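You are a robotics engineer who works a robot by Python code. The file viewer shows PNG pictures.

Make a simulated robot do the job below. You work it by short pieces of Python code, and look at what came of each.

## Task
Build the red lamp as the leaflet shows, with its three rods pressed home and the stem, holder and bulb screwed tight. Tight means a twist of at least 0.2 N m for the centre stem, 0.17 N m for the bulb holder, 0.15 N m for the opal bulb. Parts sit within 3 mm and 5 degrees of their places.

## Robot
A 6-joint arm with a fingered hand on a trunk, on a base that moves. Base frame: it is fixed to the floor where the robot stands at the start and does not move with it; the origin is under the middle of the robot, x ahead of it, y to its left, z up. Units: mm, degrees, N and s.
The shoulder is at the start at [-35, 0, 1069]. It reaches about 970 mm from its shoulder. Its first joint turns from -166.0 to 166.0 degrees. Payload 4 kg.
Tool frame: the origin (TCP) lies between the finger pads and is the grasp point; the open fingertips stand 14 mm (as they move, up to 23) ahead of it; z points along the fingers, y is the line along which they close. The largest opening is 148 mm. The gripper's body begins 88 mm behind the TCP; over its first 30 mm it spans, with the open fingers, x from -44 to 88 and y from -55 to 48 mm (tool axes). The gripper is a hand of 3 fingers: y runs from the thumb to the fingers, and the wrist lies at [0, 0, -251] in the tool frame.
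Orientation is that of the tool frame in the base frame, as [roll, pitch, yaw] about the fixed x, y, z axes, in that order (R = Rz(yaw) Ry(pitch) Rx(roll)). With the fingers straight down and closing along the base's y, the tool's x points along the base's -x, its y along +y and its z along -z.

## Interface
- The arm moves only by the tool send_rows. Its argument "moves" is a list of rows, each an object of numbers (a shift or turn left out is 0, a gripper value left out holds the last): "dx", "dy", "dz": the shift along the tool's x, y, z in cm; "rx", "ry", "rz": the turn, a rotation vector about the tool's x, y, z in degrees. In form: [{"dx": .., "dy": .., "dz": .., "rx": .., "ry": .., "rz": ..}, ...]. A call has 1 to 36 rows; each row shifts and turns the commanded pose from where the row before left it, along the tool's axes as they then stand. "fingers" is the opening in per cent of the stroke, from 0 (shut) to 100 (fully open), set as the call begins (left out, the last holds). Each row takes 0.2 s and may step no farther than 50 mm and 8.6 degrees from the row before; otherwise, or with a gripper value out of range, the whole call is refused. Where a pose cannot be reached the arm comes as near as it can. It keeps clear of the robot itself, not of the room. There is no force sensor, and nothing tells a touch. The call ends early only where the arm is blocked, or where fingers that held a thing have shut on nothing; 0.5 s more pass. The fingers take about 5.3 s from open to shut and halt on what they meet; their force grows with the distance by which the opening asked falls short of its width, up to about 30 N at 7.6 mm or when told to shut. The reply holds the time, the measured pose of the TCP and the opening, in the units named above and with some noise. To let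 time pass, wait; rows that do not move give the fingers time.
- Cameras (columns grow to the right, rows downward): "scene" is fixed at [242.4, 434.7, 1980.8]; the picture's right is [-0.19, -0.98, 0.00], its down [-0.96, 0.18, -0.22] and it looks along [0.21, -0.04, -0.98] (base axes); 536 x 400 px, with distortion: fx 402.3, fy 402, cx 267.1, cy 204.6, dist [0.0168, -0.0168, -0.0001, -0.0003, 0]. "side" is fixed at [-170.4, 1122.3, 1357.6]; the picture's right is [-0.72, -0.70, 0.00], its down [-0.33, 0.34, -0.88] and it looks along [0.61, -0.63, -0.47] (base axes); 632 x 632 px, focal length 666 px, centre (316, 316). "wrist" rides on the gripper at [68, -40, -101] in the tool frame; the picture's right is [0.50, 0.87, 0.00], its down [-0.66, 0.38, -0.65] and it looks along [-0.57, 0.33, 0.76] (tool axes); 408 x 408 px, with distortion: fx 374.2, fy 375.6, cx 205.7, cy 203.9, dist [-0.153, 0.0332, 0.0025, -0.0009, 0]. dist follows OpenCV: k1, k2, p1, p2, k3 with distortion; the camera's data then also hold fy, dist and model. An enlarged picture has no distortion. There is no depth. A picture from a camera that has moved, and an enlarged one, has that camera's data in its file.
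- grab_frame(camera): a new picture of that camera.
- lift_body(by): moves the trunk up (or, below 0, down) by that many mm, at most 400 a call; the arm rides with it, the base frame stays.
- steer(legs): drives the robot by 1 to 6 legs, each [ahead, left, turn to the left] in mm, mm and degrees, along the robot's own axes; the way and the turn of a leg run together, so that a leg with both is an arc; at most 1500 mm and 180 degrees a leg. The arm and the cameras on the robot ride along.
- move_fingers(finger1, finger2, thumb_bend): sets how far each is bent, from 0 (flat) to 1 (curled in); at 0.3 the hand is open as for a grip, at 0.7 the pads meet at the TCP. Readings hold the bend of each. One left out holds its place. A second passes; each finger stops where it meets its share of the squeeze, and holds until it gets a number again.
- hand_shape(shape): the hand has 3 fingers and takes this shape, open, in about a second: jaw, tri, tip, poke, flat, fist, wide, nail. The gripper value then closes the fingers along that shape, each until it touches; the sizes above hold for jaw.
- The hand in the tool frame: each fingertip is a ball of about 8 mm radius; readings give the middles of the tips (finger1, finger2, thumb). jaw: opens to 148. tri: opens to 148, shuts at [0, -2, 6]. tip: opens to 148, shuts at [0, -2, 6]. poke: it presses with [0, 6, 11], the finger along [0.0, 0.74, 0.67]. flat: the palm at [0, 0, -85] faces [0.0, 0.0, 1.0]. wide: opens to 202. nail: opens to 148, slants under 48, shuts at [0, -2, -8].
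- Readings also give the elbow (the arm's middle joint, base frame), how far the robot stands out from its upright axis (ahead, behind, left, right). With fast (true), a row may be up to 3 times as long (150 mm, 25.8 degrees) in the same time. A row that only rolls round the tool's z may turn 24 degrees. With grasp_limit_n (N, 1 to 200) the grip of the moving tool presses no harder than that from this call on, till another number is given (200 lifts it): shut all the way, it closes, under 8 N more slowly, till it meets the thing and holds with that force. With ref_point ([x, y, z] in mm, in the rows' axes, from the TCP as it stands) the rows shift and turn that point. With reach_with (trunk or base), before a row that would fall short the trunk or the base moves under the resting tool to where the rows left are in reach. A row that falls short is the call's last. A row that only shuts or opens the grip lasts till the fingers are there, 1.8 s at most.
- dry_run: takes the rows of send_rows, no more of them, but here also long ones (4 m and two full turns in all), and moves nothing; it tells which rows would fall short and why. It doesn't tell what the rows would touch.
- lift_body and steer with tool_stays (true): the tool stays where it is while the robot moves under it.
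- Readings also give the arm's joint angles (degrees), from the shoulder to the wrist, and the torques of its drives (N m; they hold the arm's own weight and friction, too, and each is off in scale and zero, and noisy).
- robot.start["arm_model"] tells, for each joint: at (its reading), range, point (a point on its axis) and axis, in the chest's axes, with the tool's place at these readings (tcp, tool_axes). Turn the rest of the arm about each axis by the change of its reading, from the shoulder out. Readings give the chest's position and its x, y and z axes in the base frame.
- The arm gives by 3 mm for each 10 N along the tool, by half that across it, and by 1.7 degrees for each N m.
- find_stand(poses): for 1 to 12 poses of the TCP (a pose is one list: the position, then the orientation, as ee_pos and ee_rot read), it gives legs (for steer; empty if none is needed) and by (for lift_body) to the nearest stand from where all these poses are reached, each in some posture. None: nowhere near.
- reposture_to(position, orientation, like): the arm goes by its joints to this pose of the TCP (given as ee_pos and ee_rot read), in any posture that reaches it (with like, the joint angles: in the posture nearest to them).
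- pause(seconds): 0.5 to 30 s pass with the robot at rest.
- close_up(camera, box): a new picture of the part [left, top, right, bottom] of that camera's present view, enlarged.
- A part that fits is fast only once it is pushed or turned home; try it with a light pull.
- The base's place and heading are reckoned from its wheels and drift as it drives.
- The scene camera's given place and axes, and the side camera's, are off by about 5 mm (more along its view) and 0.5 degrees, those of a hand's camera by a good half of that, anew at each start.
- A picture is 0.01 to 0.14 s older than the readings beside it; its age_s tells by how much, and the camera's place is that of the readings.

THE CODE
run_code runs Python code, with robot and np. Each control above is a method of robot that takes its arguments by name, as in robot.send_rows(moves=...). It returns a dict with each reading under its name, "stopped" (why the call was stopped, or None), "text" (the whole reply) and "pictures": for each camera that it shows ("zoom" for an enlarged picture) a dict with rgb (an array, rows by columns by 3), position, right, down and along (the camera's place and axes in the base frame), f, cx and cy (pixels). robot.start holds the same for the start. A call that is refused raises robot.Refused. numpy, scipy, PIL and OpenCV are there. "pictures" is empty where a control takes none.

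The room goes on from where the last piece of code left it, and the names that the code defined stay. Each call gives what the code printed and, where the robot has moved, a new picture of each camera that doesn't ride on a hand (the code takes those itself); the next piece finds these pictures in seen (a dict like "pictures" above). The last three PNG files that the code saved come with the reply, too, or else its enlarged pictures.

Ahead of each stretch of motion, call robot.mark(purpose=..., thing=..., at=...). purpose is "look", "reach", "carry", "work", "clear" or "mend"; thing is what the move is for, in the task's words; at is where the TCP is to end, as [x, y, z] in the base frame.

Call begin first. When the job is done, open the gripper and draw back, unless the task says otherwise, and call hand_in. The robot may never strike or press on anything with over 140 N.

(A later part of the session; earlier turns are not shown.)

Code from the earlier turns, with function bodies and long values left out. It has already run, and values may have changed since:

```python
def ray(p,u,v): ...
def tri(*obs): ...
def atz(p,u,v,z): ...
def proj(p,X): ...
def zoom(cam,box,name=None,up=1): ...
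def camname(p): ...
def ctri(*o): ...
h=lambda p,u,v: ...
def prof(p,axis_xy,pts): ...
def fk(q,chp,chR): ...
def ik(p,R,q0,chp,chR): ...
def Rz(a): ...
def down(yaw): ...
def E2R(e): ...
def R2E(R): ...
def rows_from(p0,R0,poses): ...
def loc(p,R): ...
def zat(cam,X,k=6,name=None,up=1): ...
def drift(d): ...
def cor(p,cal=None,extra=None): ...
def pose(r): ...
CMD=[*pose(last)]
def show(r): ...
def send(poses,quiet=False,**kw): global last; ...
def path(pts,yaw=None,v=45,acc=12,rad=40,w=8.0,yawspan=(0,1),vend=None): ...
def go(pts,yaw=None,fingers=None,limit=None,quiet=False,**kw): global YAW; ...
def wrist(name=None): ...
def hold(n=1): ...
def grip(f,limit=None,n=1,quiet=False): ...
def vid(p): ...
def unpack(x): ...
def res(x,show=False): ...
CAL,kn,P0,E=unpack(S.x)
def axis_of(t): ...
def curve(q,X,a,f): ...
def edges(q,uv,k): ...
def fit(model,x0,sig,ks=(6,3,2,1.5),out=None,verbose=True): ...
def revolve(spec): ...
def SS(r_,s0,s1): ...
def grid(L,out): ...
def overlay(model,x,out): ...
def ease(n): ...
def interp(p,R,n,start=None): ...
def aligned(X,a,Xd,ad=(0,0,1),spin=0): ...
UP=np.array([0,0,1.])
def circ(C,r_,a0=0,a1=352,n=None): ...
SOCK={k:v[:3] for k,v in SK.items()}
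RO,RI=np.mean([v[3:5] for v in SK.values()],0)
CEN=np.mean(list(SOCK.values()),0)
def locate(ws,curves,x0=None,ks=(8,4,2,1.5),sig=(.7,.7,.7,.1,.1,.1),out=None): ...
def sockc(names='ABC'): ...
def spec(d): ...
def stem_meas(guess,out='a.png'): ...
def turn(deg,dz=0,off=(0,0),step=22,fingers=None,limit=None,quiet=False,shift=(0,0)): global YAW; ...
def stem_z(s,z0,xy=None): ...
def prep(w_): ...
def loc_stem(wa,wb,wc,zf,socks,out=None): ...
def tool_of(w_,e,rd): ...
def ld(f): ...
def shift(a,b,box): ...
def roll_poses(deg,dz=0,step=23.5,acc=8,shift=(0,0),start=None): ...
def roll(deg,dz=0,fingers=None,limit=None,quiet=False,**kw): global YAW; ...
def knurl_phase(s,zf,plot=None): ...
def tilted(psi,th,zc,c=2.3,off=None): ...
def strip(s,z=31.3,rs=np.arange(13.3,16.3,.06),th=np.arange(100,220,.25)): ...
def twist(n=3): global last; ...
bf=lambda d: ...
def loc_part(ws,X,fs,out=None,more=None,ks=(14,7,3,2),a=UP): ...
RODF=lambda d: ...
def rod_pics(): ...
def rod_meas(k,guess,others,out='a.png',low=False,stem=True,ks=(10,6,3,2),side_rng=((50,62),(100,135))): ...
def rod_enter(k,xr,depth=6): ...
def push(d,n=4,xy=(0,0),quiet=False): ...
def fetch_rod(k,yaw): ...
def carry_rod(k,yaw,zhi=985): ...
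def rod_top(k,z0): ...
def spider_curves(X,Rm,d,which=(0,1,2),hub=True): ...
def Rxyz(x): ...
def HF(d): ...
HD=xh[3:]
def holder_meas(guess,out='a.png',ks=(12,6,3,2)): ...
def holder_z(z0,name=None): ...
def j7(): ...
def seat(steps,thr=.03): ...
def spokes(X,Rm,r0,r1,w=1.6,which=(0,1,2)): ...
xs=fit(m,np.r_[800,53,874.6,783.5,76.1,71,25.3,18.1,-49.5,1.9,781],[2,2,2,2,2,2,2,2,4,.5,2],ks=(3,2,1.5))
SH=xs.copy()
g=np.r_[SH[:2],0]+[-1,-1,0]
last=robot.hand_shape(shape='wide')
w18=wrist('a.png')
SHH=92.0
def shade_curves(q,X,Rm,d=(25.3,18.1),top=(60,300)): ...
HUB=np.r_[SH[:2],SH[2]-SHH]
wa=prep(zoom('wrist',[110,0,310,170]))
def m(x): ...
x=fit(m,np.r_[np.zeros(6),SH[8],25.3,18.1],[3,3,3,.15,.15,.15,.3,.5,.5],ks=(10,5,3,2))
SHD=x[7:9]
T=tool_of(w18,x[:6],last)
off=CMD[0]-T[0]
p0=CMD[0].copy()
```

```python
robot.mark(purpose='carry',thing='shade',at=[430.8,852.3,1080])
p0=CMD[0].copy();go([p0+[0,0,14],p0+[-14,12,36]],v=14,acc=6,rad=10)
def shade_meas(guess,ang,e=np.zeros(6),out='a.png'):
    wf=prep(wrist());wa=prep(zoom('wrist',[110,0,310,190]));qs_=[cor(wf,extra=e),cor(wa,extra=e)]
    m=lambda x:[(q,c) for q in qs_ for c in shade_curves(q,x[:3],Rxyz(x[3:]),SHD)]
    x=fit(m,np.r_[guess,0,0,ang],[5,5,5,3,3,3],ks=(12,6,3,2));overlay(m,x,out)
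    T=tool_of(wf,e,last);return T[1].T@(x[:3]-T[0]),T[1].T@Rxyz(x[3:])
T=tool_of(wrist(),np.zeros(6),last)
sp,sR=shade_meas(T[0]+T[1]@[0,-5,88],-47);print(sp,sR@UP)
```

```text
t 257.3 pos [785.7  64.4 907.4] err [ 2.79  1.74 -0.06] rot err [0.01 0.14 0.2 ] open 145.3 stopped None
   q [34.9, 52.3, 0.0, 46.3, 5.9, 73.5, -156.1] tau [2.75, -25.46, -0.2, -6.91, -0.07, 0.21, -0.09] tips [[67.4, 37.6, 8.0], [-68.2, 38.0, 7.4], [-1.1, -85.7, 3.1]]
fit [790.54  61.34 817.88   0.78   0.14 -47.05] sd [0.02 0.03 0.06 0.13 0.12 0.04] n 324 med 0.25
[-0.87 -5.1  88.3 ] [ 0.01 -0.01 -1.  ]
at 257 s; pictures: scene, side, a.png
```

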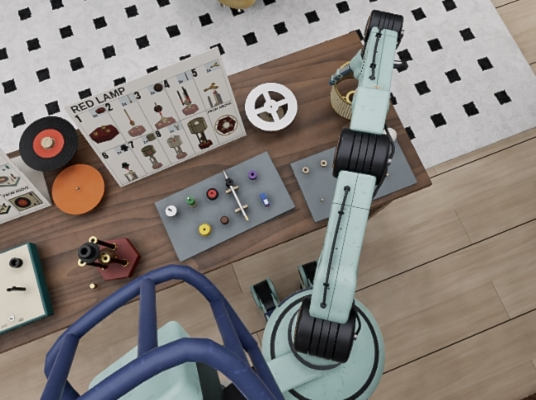

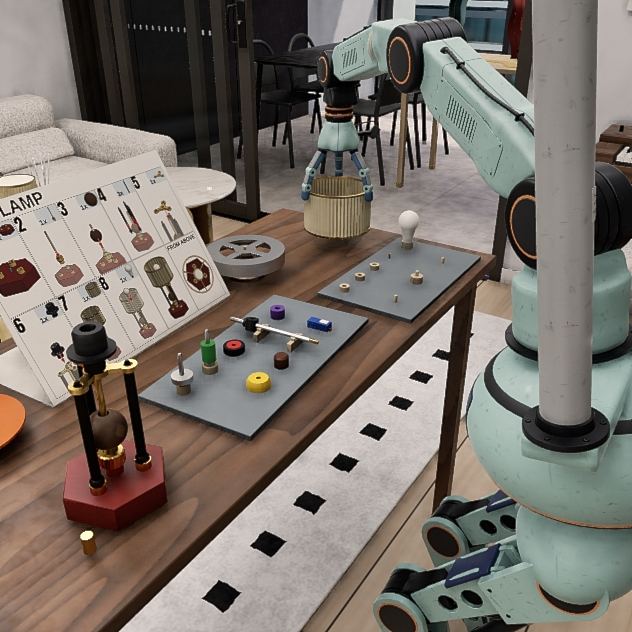

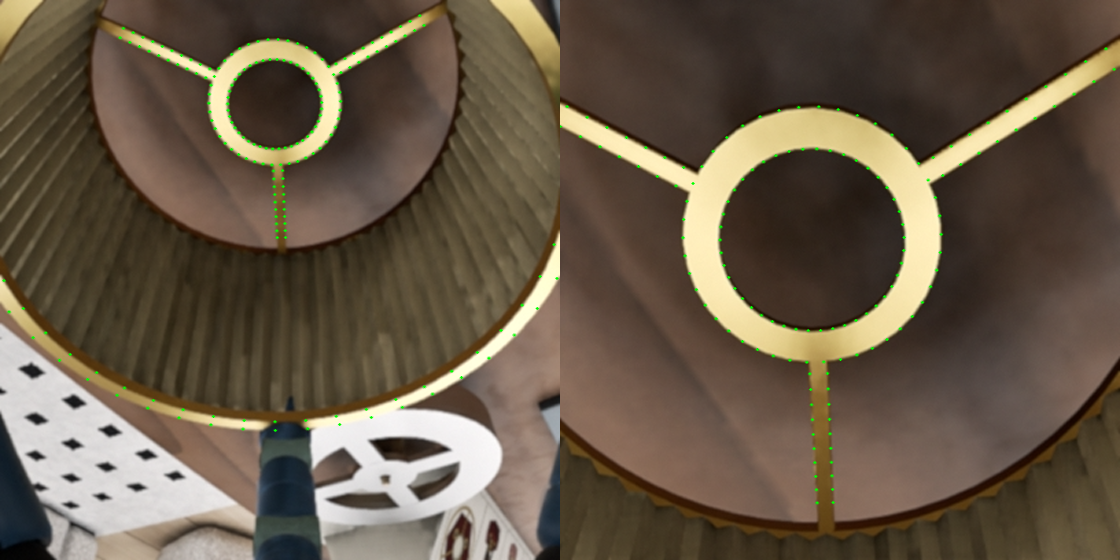

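```python
yw=25.4;g=np.r_[CEN[:2],1021.5]-down(yw)@sp+[.8,-1.1,1.2];print(g)
ps,_=path([(715,135,1010),(450,660,1140),(g[0],g[1],1140),g],yaw=yw,rad=[(60,150),(150,80),(70,20)],acc=7,v=42,yawspan=(.1,.85))
print(len(ps),robot.dry_run(moves=rows_from(*CMD,ps))['text'][:40])
send(ps);YAW=yw
w20=prep(wrist('a.png'));wa=prep(zoom('wrist',[110,0,310,190],'c.png',2));s20=prep(zat('side',np.r_[CEN[:2],1050],2.4,'b.png'))
```

```text
[ 428.59  855.48 1111.  ]
29 every row is in reach
fingertips at the 
t 263.6 pos [ 429.4  856.6 1106.2] err [ 0.81  1.12 -4.8 ] rot err [0.18 0.09 0.3 ] open 144.8 stopped None
   q [-56.0, 28.7, 0.0, 61.4, -8.1, 84.4, -48.5] tau [-2.52, -21.18, -0.15, -6.37, -0.03, 0.15, -0.15] tips [[66.6, 38.4, 6.6], [-68.7, 39.5, 6.9], [-1.1, -85.7, 3.1]]
at 264 s; pictures: scene, side, a.png, c.png, b.png
```

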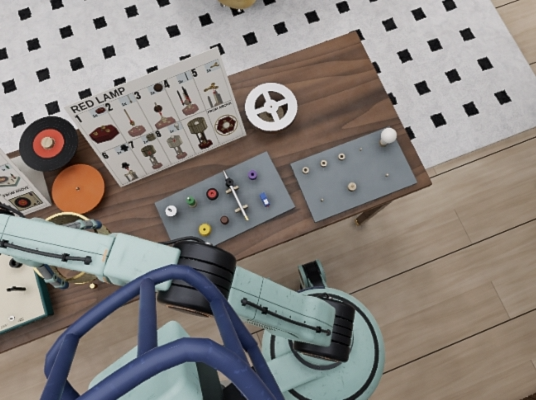

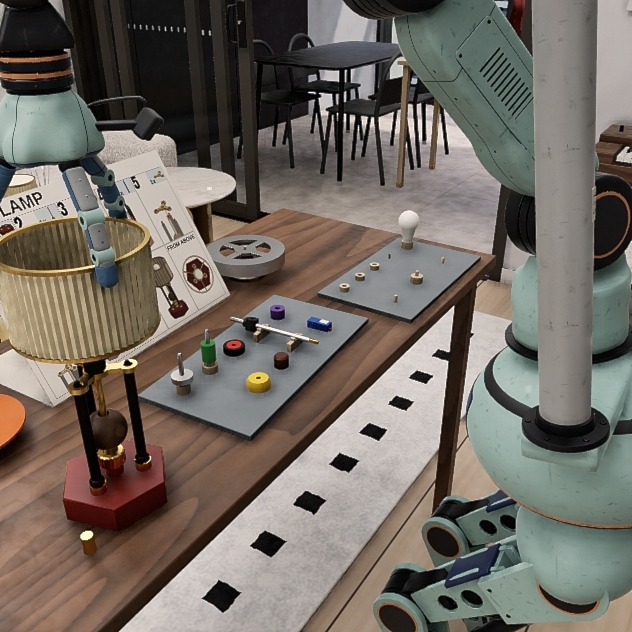

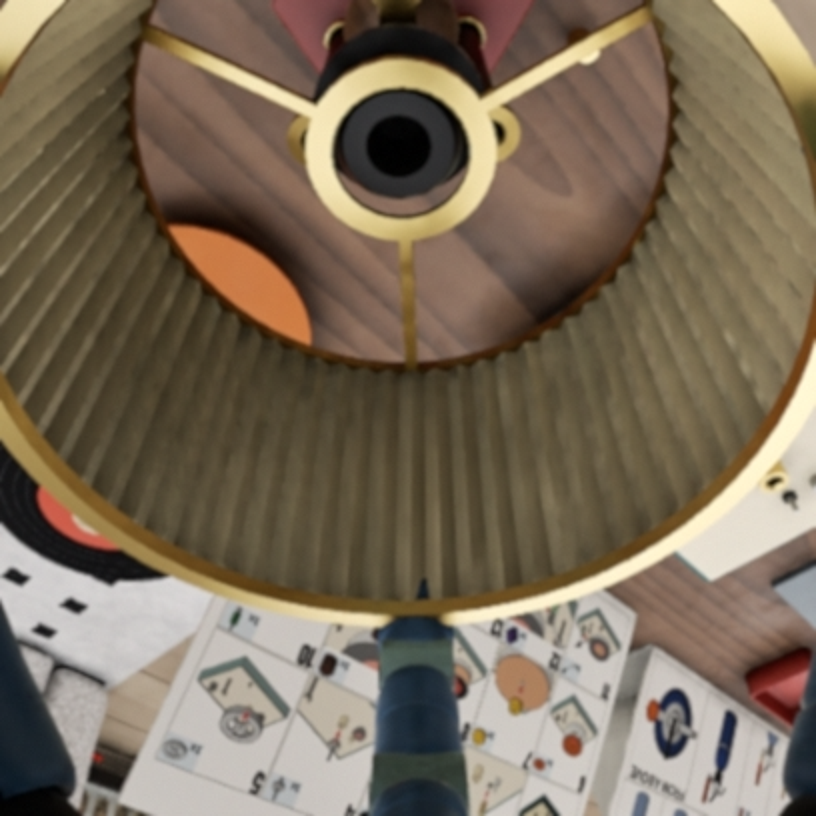

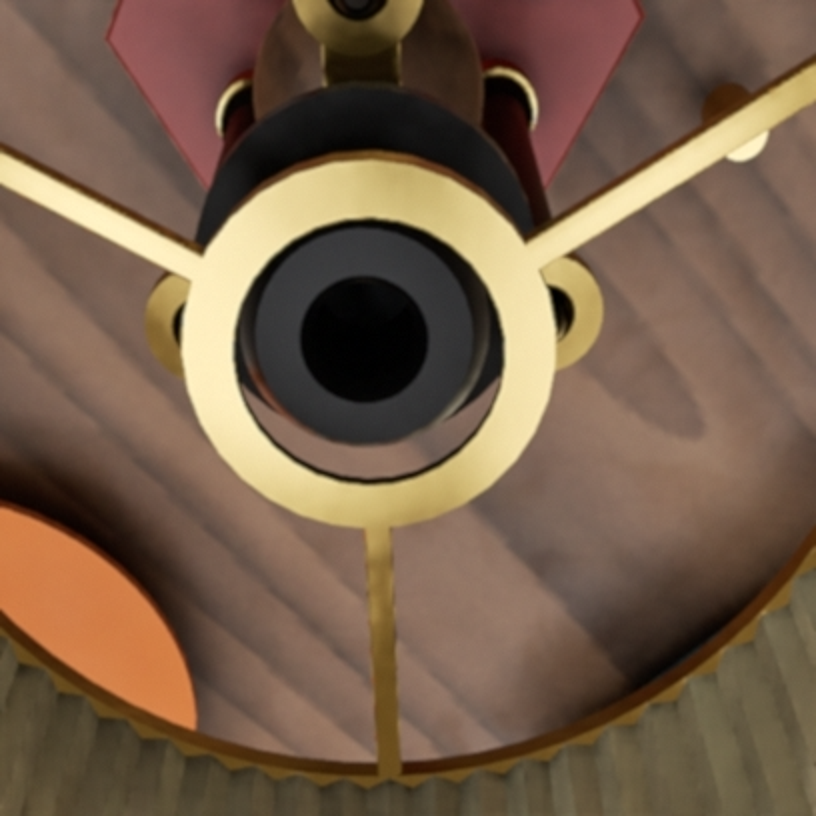

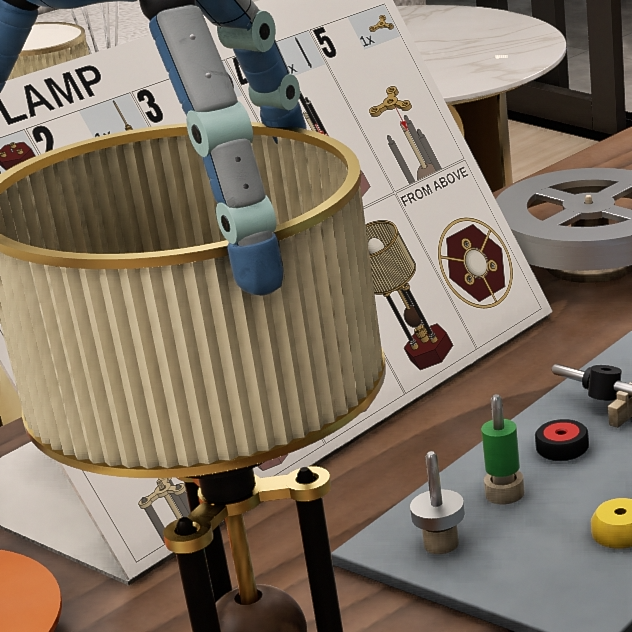

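```python
HL=np.r_[CEN[:2],961.62];qs=cor(s20)
def m(x):
    X=x[6:9];Rm=Rxyz(x[9:12]);a=Rm@UP;qa,qf=cor(wa,extra=x[:6]),cor(w20,extra=x[:6])
    L=[(q,c) for q in (qa,qf) for c in shade_curves(q,X,Rm,SHD)]
    L+=[(qa,curve(qa,HL,UP,f)) for f in HF(HD)[:2]+[('c',HD[2],HD[4],-70,70)]]
    L+=[(qa,curve(qa,SOCK['A'],UP,('c',RO,0,0,100))),(qa,curve(qa,SOCK['C'],UP,('c',RO,0,-100,0)))]
    L+=[(qs,curve(qs,X,a,f)) for f in [('c',75.9,SHH,0,352),('c',70.9,SHH,0,352),('c',75.9,-3.1,-80,80)]]
    return L
x=fit(m,np.r_[-.5,-.5,1,0,0,0,430.5,852.8,1019.5,.7,0,-62],[2,2,2,.15,.15,.15,3,3,3,2,2,3],ks=(10,5,3,2));overlay(m,x,'a.png');xsh=x[6:]
print(xsh[:2]-CEN[:2],xsh[2:])
```

```text
fit [   0.57    1.04    0.74   -0.43    0.11    0.08  430.11  852.72 1019.07    0.26    0.31  -62.03] sd [0.2  0.13 0.08 0.03 0.06 0.11 0.03 0.03 0.04 0.03 0.03 0.12] n 539 med 0.25
[-0.65  0.37] [1019.07    0.26    0.31  -62.03]
at 264 s; pictures: a.png
```

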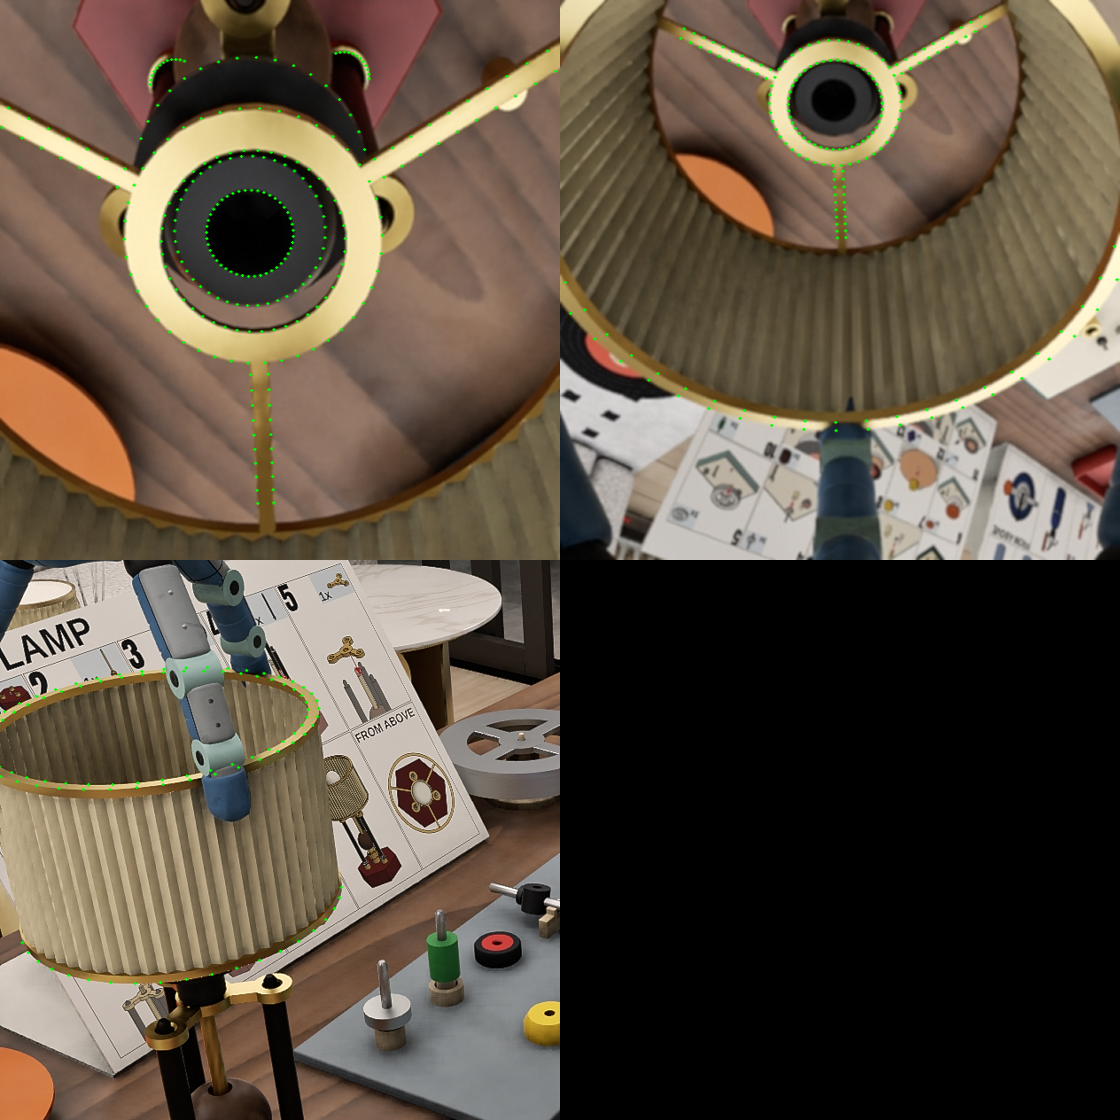

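```python
t0=last['joint torques'][1]
p,R=aligned(xsh[:3],Rxyz(xsh[3:])@UP,np.r_[CEN[:2],xsh[2]])
send([(p+[0,0,-d],R) for d in (1,3,6,9,12,15)])
assert last['joint torques'][1]-t0<2.5
send([(p+[0,0,-d],R) for d in (18,21,24,26.5,28.3,29.3)])
w20=prep(wrist());wa=prep(zoom('wrist',[110,0,310,190]));qs=cor(prep(zat('side',np.r_[CEN[:2],1030],2.4)))
x=fit(m,np.r_[0,0,1,0,0,0,CEN[:2],990.5,0,0,-62],[2,2,2,.15,.15,.15,3,3,3,2,2,3],ks=(8,5,3,2));overlay(m,x,'a.png');print(x[6:8]-CEN[:2],x[8:])
```

```text
t 265.3 pos [ 428.1  855.9 1094. ] err [-0.67  0.38 -1.98] rot err [ 0.26 -0.13  0.3 ] open 145.0 stopped None
   q [-56.0, 28.5, 0.0, 64.0, -8.6, 81.9, -48.1] tau [-2.53, -20.64, -0.33, -6.34, -0.09, 0.13, -0.06] tips [[66.6, 38.4, 6.6], [-68.7, 39.5, 6.9], [-1.1, -85.7, 3.1]]
t 267.1 pos [ 429.8  855.5 1078.8] err [ 1.03 -0.02 -2.88] rot err [ 0.26 -0.13  0.3 ] open 145.0 stopped None
   q [-55.8, 28.8, 0.0, 65.8, -8.6, 79.8, -48.0] tau [-2.34, -21.15, -0.13, -6.64, -0.09, 0.12, -0.11] tips [[66.6, 38.4, 6.6], [-68.7, 39.5, 6.9], [-1.1, -85.7, 3.1]]
fit [ -2.33   0.9    1.59  -0.36   0.07   0.12 431.14 852.35 991.29   0.07  -0.07 -61.92] sd [0.13 0.11 0.07 0.03 0.04 0.11 0.03 0.03 0.04 0.03 0.03 0.12] n 530 med 0.24
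[0.38 0.  ] [991.29   0.07  -0.07 -61.92]
at 267 s; pictures: scene, side, a.png
```

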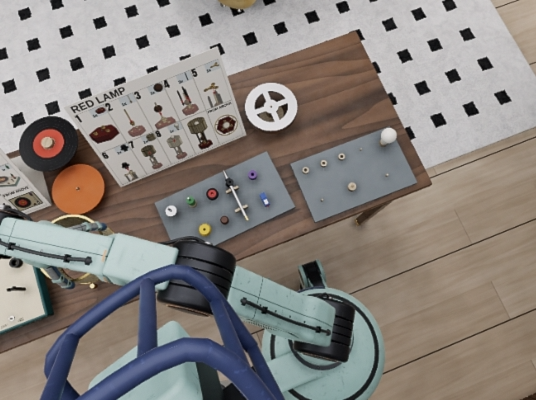

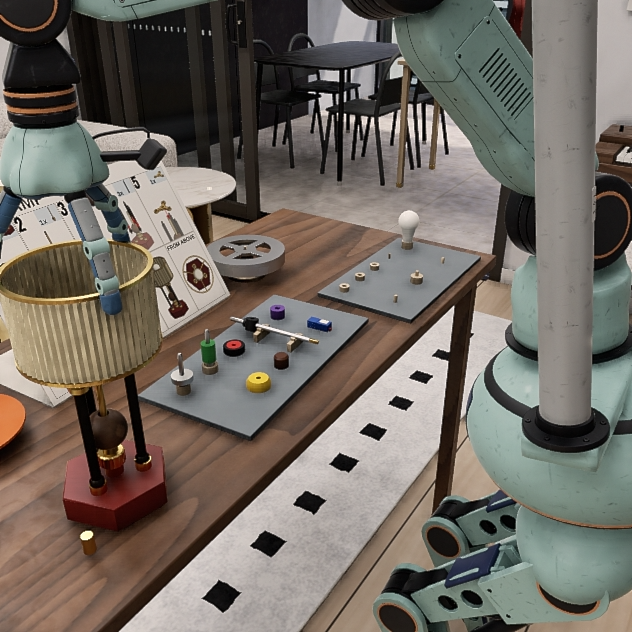

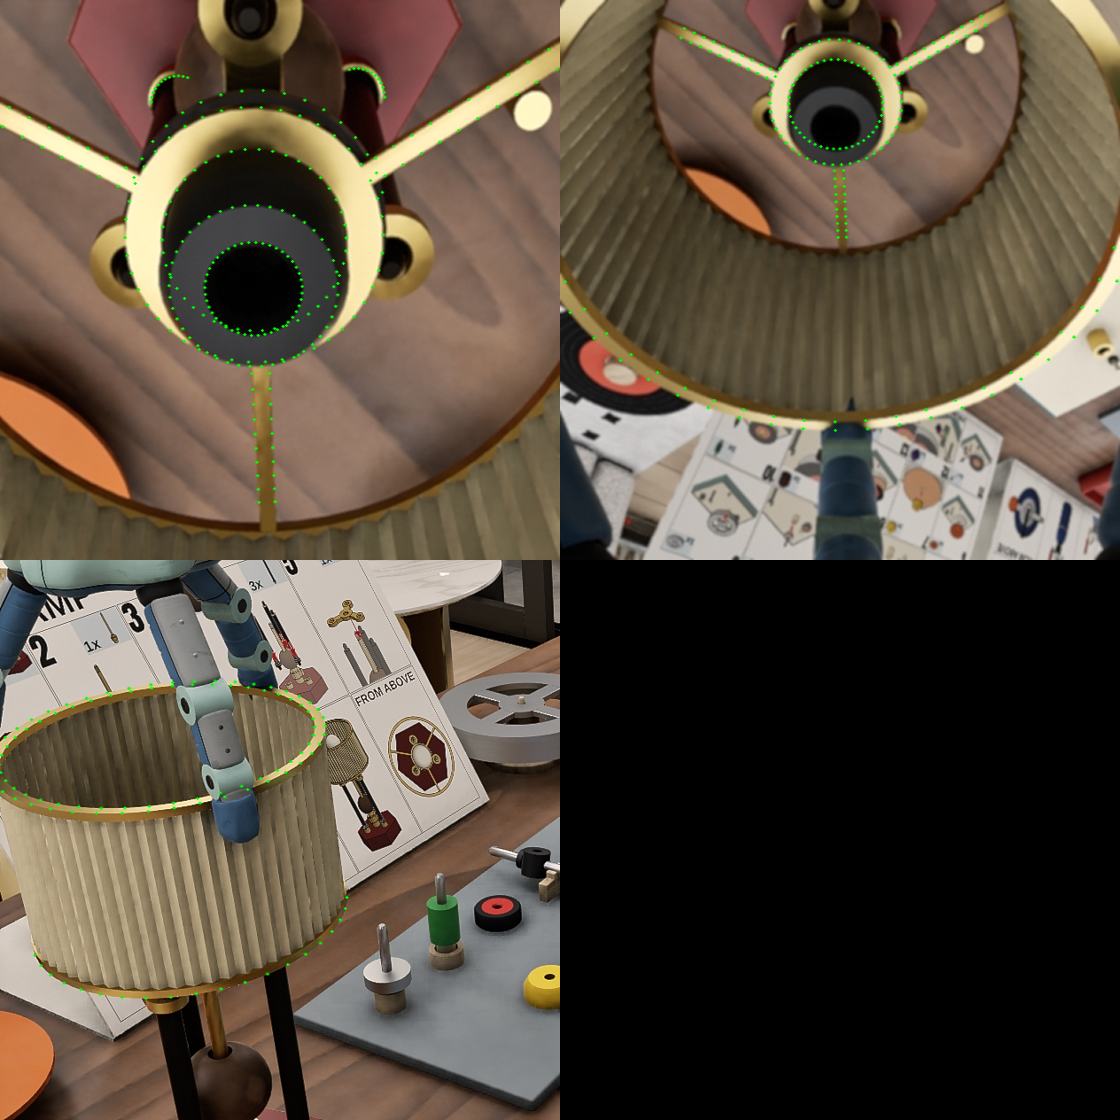

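```python
push(1.4,2,xy=(-.3,0))
robot.mark(purpose='clear',thing='shade',at=[428,855,1125])
grip(88)
w20=prep(wrist());wa=prep(zoom('wrist',[110,0,310,190]));qs=cor(prep(zat('side',np.r_[CEN[:2],1030],2.4)))
x=fit(m,np.r_[-1,0,1,0,0,0,CEN[:2],990.5,0,0,-62],[2,2,2,.15,.15,.15,3,3,3,2,2,3],ks=(8,5,3,2));overlay(m,x,'a.png');print(x[6:8]-CEN[:2],x[8:]);SHADE=x[6:].copy()
cs=[cor(prep(zat(c,(636,0,840),6))) for c in ('scene','side')]
mb=lambda x:[(q,curve(q,x[:3],UP,('b',x[3],0,-125,125))) for q in cs]
BU=fit(mb,np.r_[P0['bulb'],22.2],[2,2,2,1],ks=(4,3,2))
```

```text
t 267.7 pos [ 429.1  856.6 1078.8] err [ 0.63  1.08 -1.48] rot err [ 0.26 -0.13  0.3 ] open 145.0 stopped None
   q [-55.8, 28.8, 0.0, 65.9, -8.6, 79.7, -48.0] tau [-2.51, -18.71, -0.09, -6.19, 0.01, 0.29, -0.04] tips [[66.6, 38.4, 6.6], [-68.7, 39.5, 6.9], [-1.1, -85.7, 3.1]]
t 269.0 pos [ 429.   856.6 1078.3] err [ 0.53  1.08 -1.98] rot err [ 0.21 -0.04  0.2 ] open 178.1 stopped None
   q [-55.8, 28.8, 0.0, 65.9, -8.6, 79.6, -48.0] tau [-2.33, -19.7, -0.03, -6.59, -0.1, 0.15, -0.05] tips [[83.9, 48.3, -2.5], [-84.1, 47.1, -2.9], [0.0, -96.6, -3.8]]
fit [ -1.54  -0.89   1.7   -0.34   0.1    0.09 431.46 852.08 990.82   0.07   0.02 -61.85] sd [0.13 0.11 0.07 0.03 0.04 0.11 0.03 0.03 0.04 0.03 0.03 0.12] n 524 med 0.25
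[ 0.7  -0.27] [990.82   0.07   0.02 -61.85]
fit [635.75  -0.35 851.96  22.46] sd [0.07 0.09 0.09 0.04] n 60 med 0.22
at 269 s; pictures: scene, side, a.png
```

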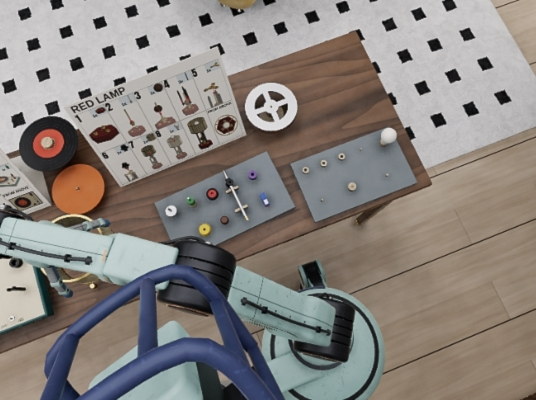

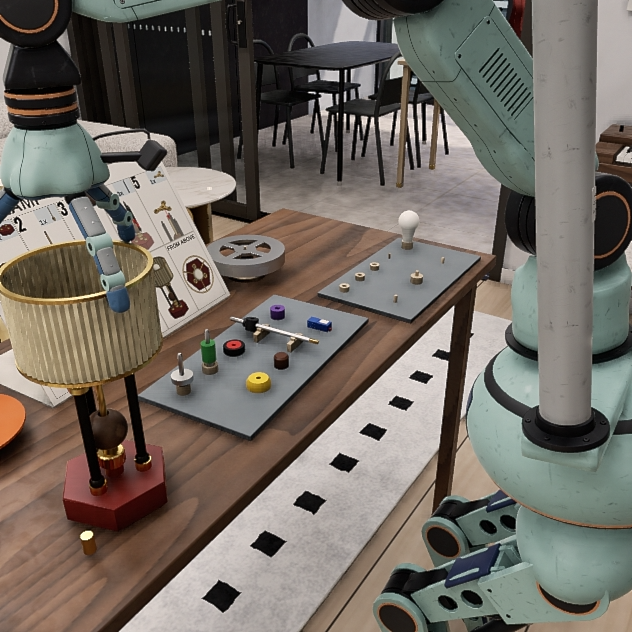

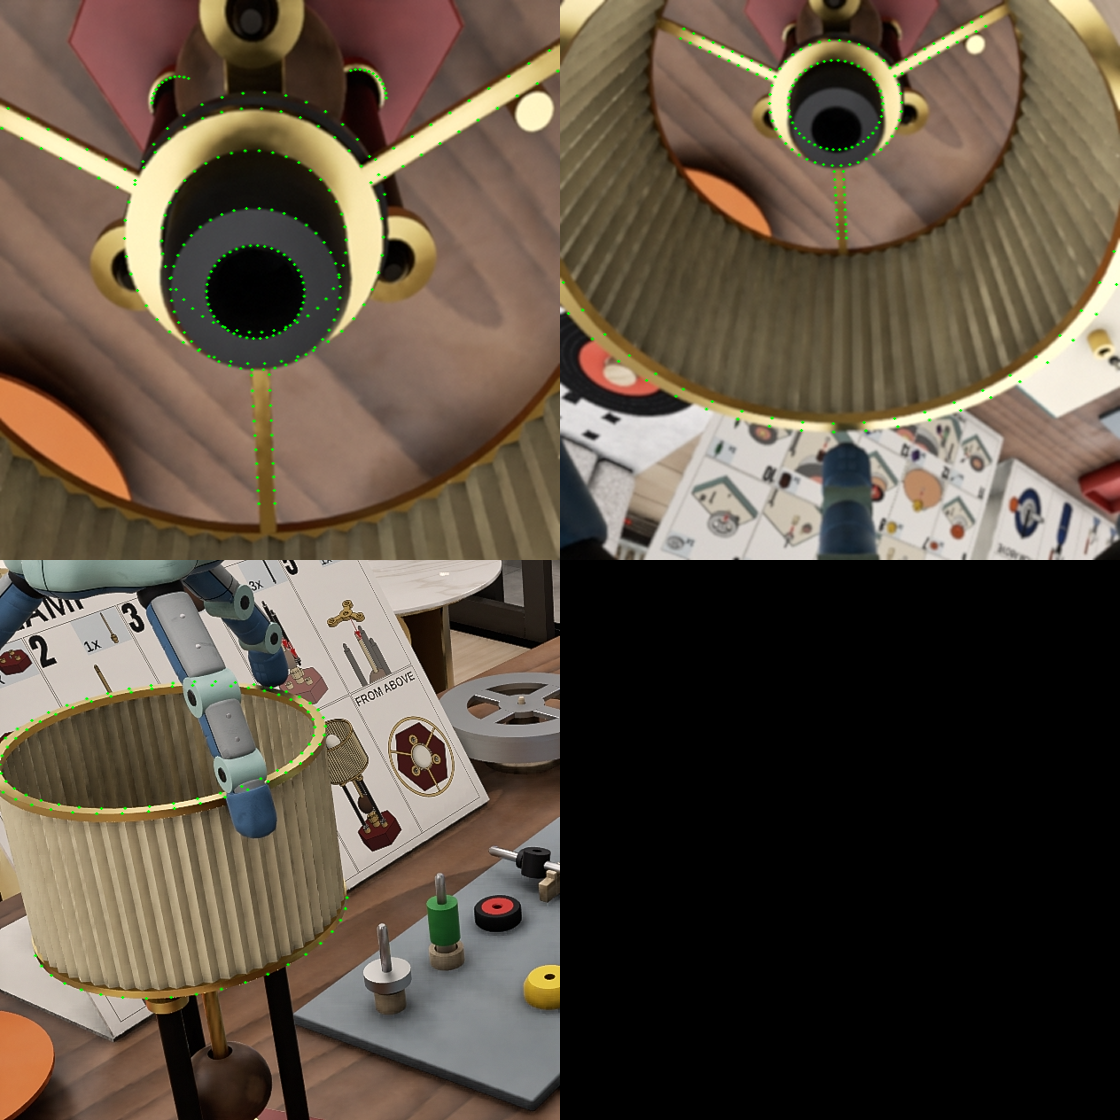

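```python
x_,y_=CMD[0][:2]
go([(x_,y_,1125),(x_+12,y_-50,1130)],rad=20,acc=10)
last=robot.hand_shape(shape='jaw')
robot.mark(purpose='reach',thing='opal bulb',at=[635.8,-.4,857])
g=np.r_[BU[:2],0]+[-2.4,-.8,0]
go([(475,630,1125),g+[0,0,975],g+[0,0,903]],yaw=25,rad=[(60,150),(110,45)],acc=10,fingers=38)
wrist('b.png');wa=prep(zat('wrist',BU[:3]-[0,0,10],2.2));qs=cor(prep(zat('side',(636,0,840),6)))
def m(x):
    q=cor(wa,extra=x[:6]);X=BU[:3]
    return [(q,curve(q,X,UP,('b',BU[3],0,-140,140)))]+[(k,curve(k,X,UP,f)) for k in (q,qs) for f in [('c',x[6],x[7],-60,60),('c',x[6],x[8],-40,40)]]
x=fit(m,np.r_[-1,-.5,1,0,0,0,12.4,-63,-49],[2,2,2,.1,.1,.1,.3,1,1],ks=(12,6,3,2));overlay(m,x,'a.png')
T=tool_of(wa,x[:6],last);print(T[0],CMD[0]-T[0],BU[:3]-T[0])
```

```text
t 270.6 pos [ 440.9  806.3 1126.9] err [ 0.43  0.78 -3.1 ] rot err [-0.01 -0.45  0.3 ] open 177.9 stopped None
   q [-53.1, 20.9, 0.0, 70.2, -8.2, 82.8, -51.2] tau [-2.21, -17.5, -0.39, -6.51, -0.19, 0.23, -0.03] tips [[83.9, 48.3, -2.5], [-84.1, 47.1, -2.9], [0.0, -96.6, -3.8]]
t 276.8 pos [638.1  -0.3 900.2] err [ 4.75  0.85 -2.8 ] rot err [-0.04  0.09  0.2 ] open 55.5 stopped None
   q [46.9, 35.7, 0.0, 82.6, 8.7, 55.2, -155.9] tau [2.66, -22.12, -0.46, -5.52, -0.02, 0.07, -0.07] tips [[31.2, 18.0, 5.9], [-30.9, 18.3, 5.8], [-0.5, -36.3, 6.0]]
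fit [ -0.65  -0.98   0.63  -0.07  -0.08  -0.    12.61 -62.15 -45.38] sd [0.23 0.25 0.17 0.08 0.07 0.1  0.1  0.08 0.11] n 77 med 0.22
[636.18  -0.96 901.13] [-2.83 -0.19  1.87] [ -0.43   0.61 -49.17]
at 277 s; pictures: scene, side, b.png, a.png
```

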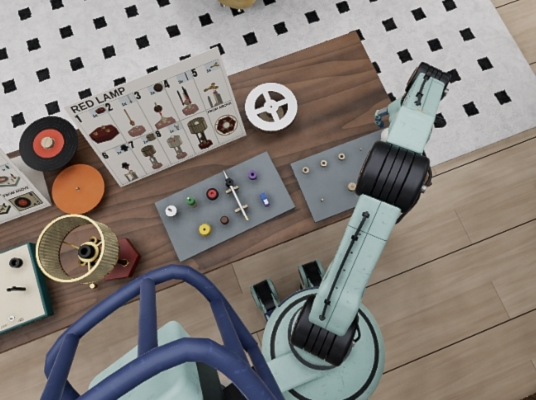

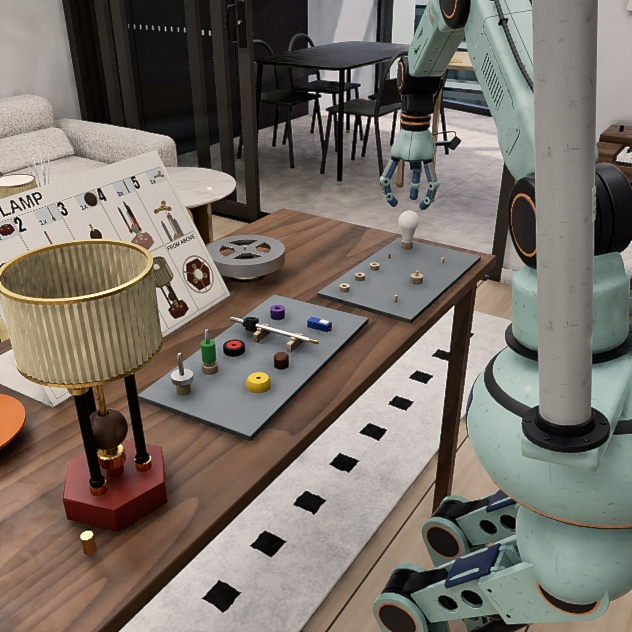

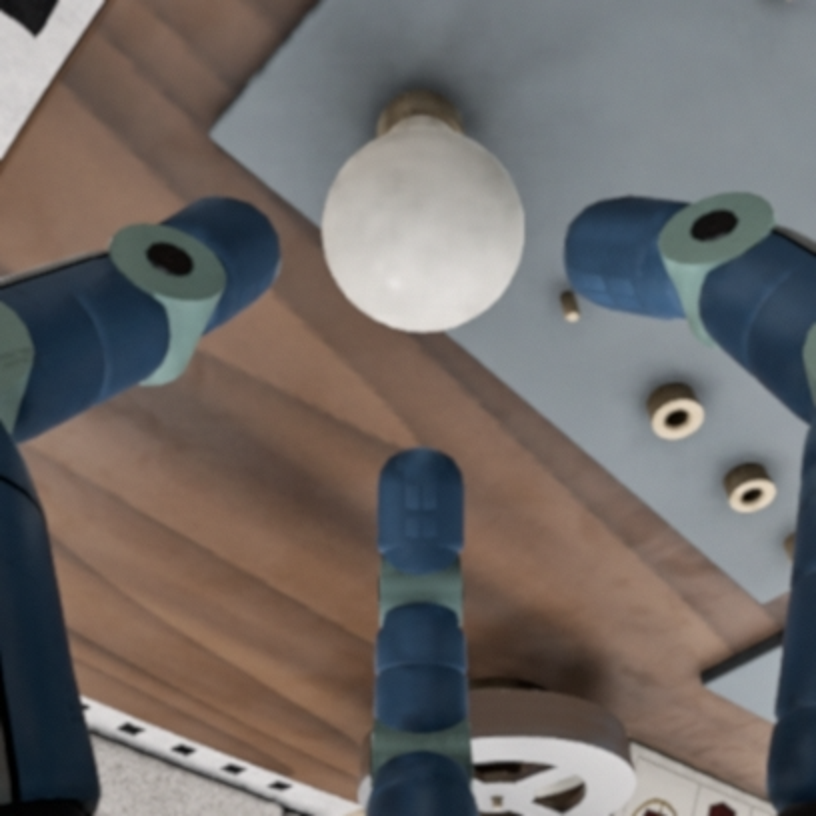

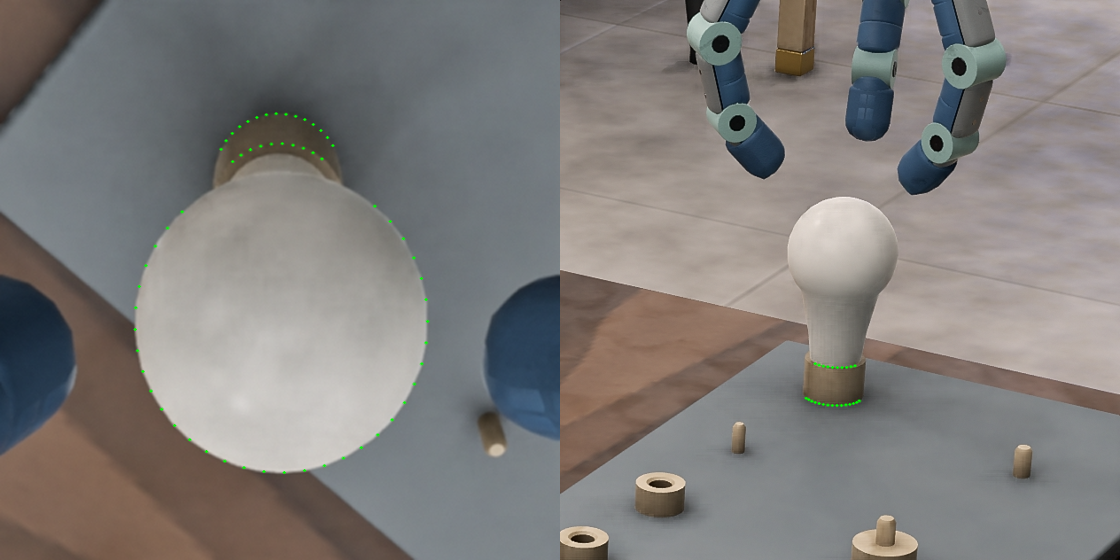

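```python
go([CMD[0]+[-.4,.6,-43.6]],v=18,acc=8)
grip(0,limit=11,n=2)
assert 37<last['opening']<47
wb0=prep(zoom('wrist',[120,50,300,240]))
robot.mark(purpose='carry',thing='opal bulb',at=[430.8,852.3,1068])
x_,y_=CMD[0][:2]
ps,yw=path([(x_,y_,950),(460,640,1180),(431.3,851.3,1180),(431.3,851.3,1166)],yaw=143,rad=[(60,80),(150,70),(60,10)],acc=8,yawspan=(.06,.92))
print(len(ps),robot.dry_run(moves=rows_from(*CMD,ps))['text'][:30])
send(ps);YAW=yw
wrist('b.png');wa=prep(zoom('wrist',[120,50,300,240]));s21=prep(zat('side',np.r_[CEN[:2],1130],5,'c.png'));grid([wb0['rgb'],wa['rgb']],'a.png')
```

```text
t 278.2 pos [636.5   0.1 857.3] err [ 3.55  0.65 -2.1 ] rot err [-0.04  0.09  0.2 ] open 55.5 stopped None
   q [46.3, 39.0, 0.0, 84.3, 9.2, 50.2, -156.2] tau [2.83, -22.35, -0.07, -5.53, 0.0, 0.03, -0.08] tips [[31.2, 18.0, 5.9], [-30.9, 18.3, 5.8], [-0.5, -36.3, 6.0]]
t 279.8 pos [636.5  -0.  857.5] err [ 3.55  0.55 -1.9 ] rot err [-0.04  0.09  0.2 ] open 40.7 stopped None
   q [46.3, 39.0, 0.0, 84.3, 9.2, 50.1, -156.2] tau [2.75, -22.1, -0.08, -5.87, -0.07, 0.08, -0.09] tips [[23.1, 13.7, 5.7], [-23.8, 14.0, 5.2], [-0.6, -25.6, 6.3]]
28 every row is in reach
fingerti
t 285.7 pos [ 431.   852.  1164.6] err [-0.3  0.7 -1.4] rot err [-0.1 -0.3  0. ] open 40.2 stopped None
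   q [-56.6, 29.3, 0.0, 50.9, -8.5, 94.3, -166.6] tau [-1.93, -20.54, 0.05, -6.31, 0.0, 0.04, -0.14] tips [[23.1, 13.7, 5.7], [-23.8, 14.0, 5.2], [-0.6, -25.6, 6.3]]
at 286 s; pictures: scene, side, b.png, c.png, a.png
```

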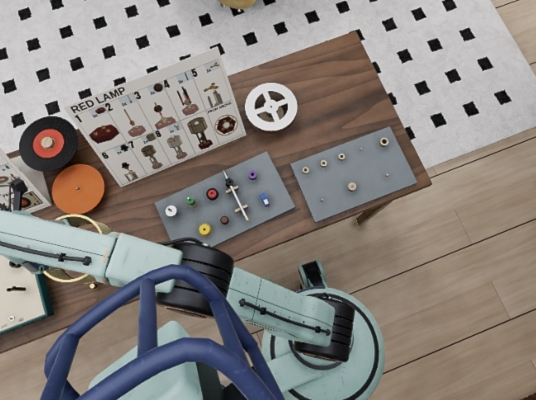

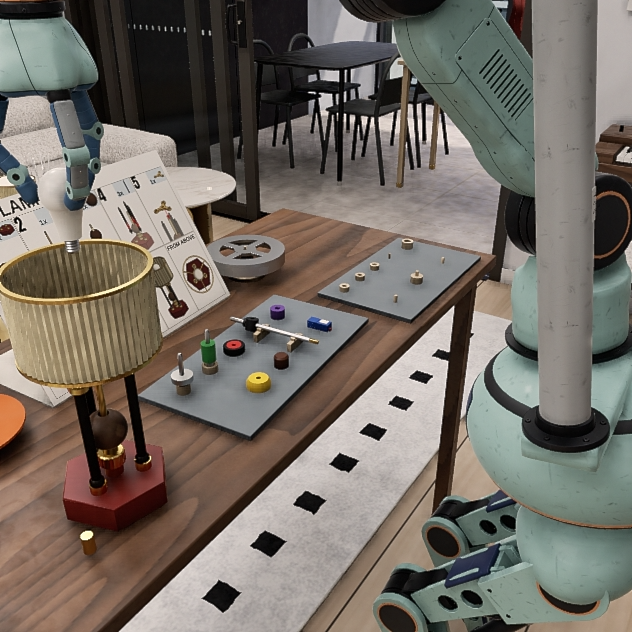

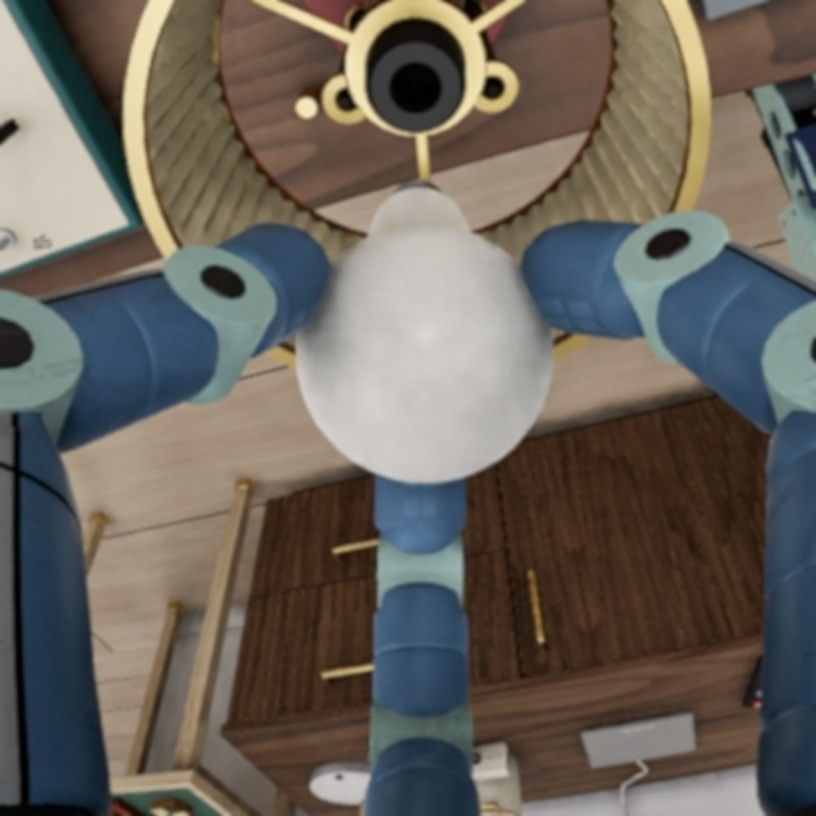

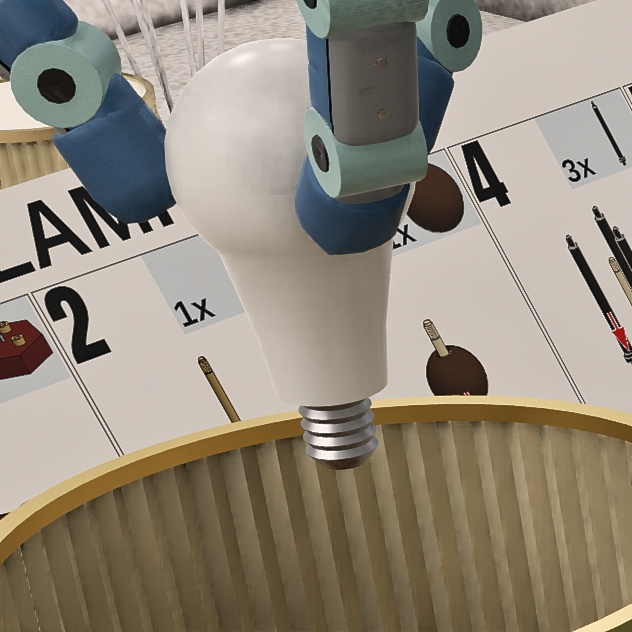

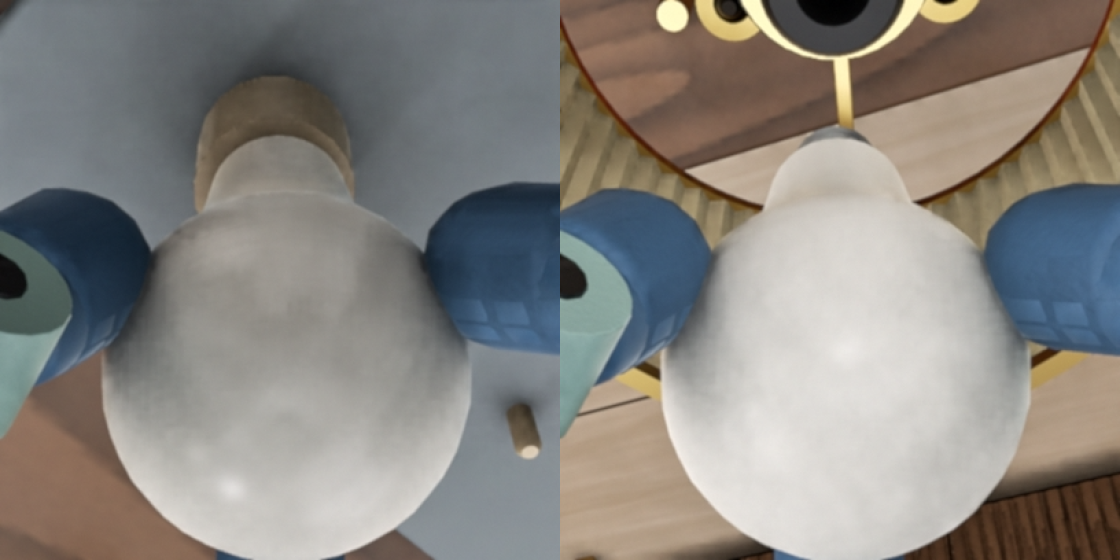

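```python
wf=prep(wrist());wh=prep(zoom('wrist',[150,0,270,100]));qs=cor(s21)
def m(x):
    X=x[6:9];a=axis_of(x[9:11]);qa,qf,qh=[cor(w_,extra=x[:6]) for w_ in (wa,wf,wh)]
    L=[(qh,curve(qh,HL,UP,f)) for f in HF(HD)[:2]]+[(qh,curve(qh,SHADE[:3],UP,('c',SHD[0],0,0,352)))]
    L+=[(qf,curve(qf,SHADE[:3],UP,('c',rr,SHH,*an))) for rr in (75.9,70.9) for an in ((65,115),(245,295))]
    L+=[(qa,curve(qa,X,a,f)) for f in [('b',BU[3],0,-85,85),('b',BU[3],0,135,152),('b',BU[3],0,208,225),('c',x[11],x[12],-65,65)]]
    L+=[(qs,curve(qs,X,a,f)) for f in [('b',BU[3],0,-125,125),('c',x[11],x[12],-85,85)]]
    return L
x=fit(m,np.r_[-1,0,0,0,0,0,431,851.5,1159,0,0,10.3,-45.4],[2,2,2,.2,.2,.2,3,3,3,2,2,.4,.5],ks=(10,6,3,2));overlay(m,x,'a.png');xbu=x[6:]
T=tool_of(wa,x[:6],last);print(T[0],CMD[0]-T[0],'centre',xbu[:2]-CEN[:2],'tip',(xbu[:3]-60*axis_of(xbu[3:5]))[:2]-CEN[:2])
print('tip z',prof(s21,xbu[:3],{'tip':(330,358,468),'cap':(302,377,440)}))
```

```text
fit [  -1.4     1.41    0.79   -0.12   -0.1    -0.01  428.96  851.93 1161.88   -0.72   -2.87   12.02  -45.57] sd [0.31 0.3  0.17 0.03 0.07 0.2  0.18 0.08 0.06 0.16 0.2  0.13 0.1 ] n 217 med 0.26
[ 429.73  852.29 1165.74] [ 1.57 -0.99  0.26] centre [-1.8  -0.42] tip [-1.05  2.59]
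   tip z 1098.5 dia 5.2 off [0.51 1.12]
   cap z 1104.5 dia 13.8 off [0.45 0.99]
tip z None
at 286 s; pictures: a.png
```

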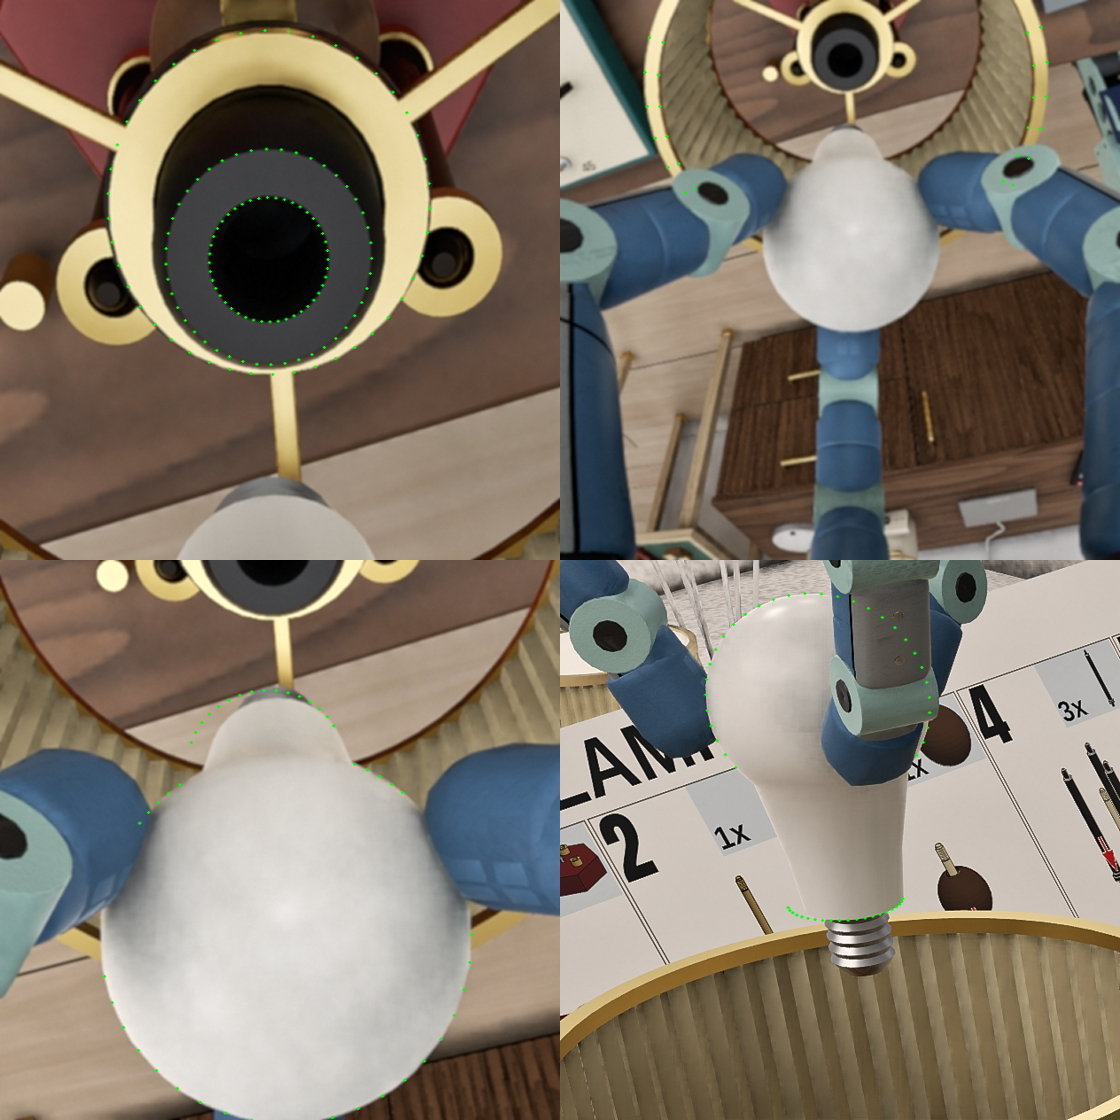

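```python
x=fit(m,np.r_[x[:9],0,-1.1,10.3,-45.5],[2,2,2,.2,.2,.2,3,3,3,2,2,.05,.1],ks=(4,3,2,2));overlay(m,x,'a.png');xbu=x[6:]
T=tool_of(wa,x[:6],last);print(T[0],CMD[0]-T[0],'centre',xbu[:2]-CEN[:2],'tip',(xbu[:3]-60*axis_of(xbu[3:5]))[:2]-CEN[:2])
bulb_t=(T[1].T@(xbu[:3]-T[0]),T[1].T@axis_of(xbu[3:5]));print(bulb_t)
```

```text
fit [  -1.69    1.72    0.81   -0.19   -0.15   -0.02  428.75  852.15 1161.75   -0.81   -0.5    10.42  -45.97] sd [0.31 0.31 0.17 0.03 0.07 0.2  0.18 0.09 0.07 0.11 0.08 0.04 0.05] n 226 med 0.26
[ 429.55  852.48 1165.67] [ 1.75 -1.18  0.33] centre [-2.01 -0.2 ] tip [-1.17  0.32]
(array([-0.48,  0.75,  3.91]), array([ 0.01,  0.01, -1.  ]))
at 286 s; pictures: a.png
```

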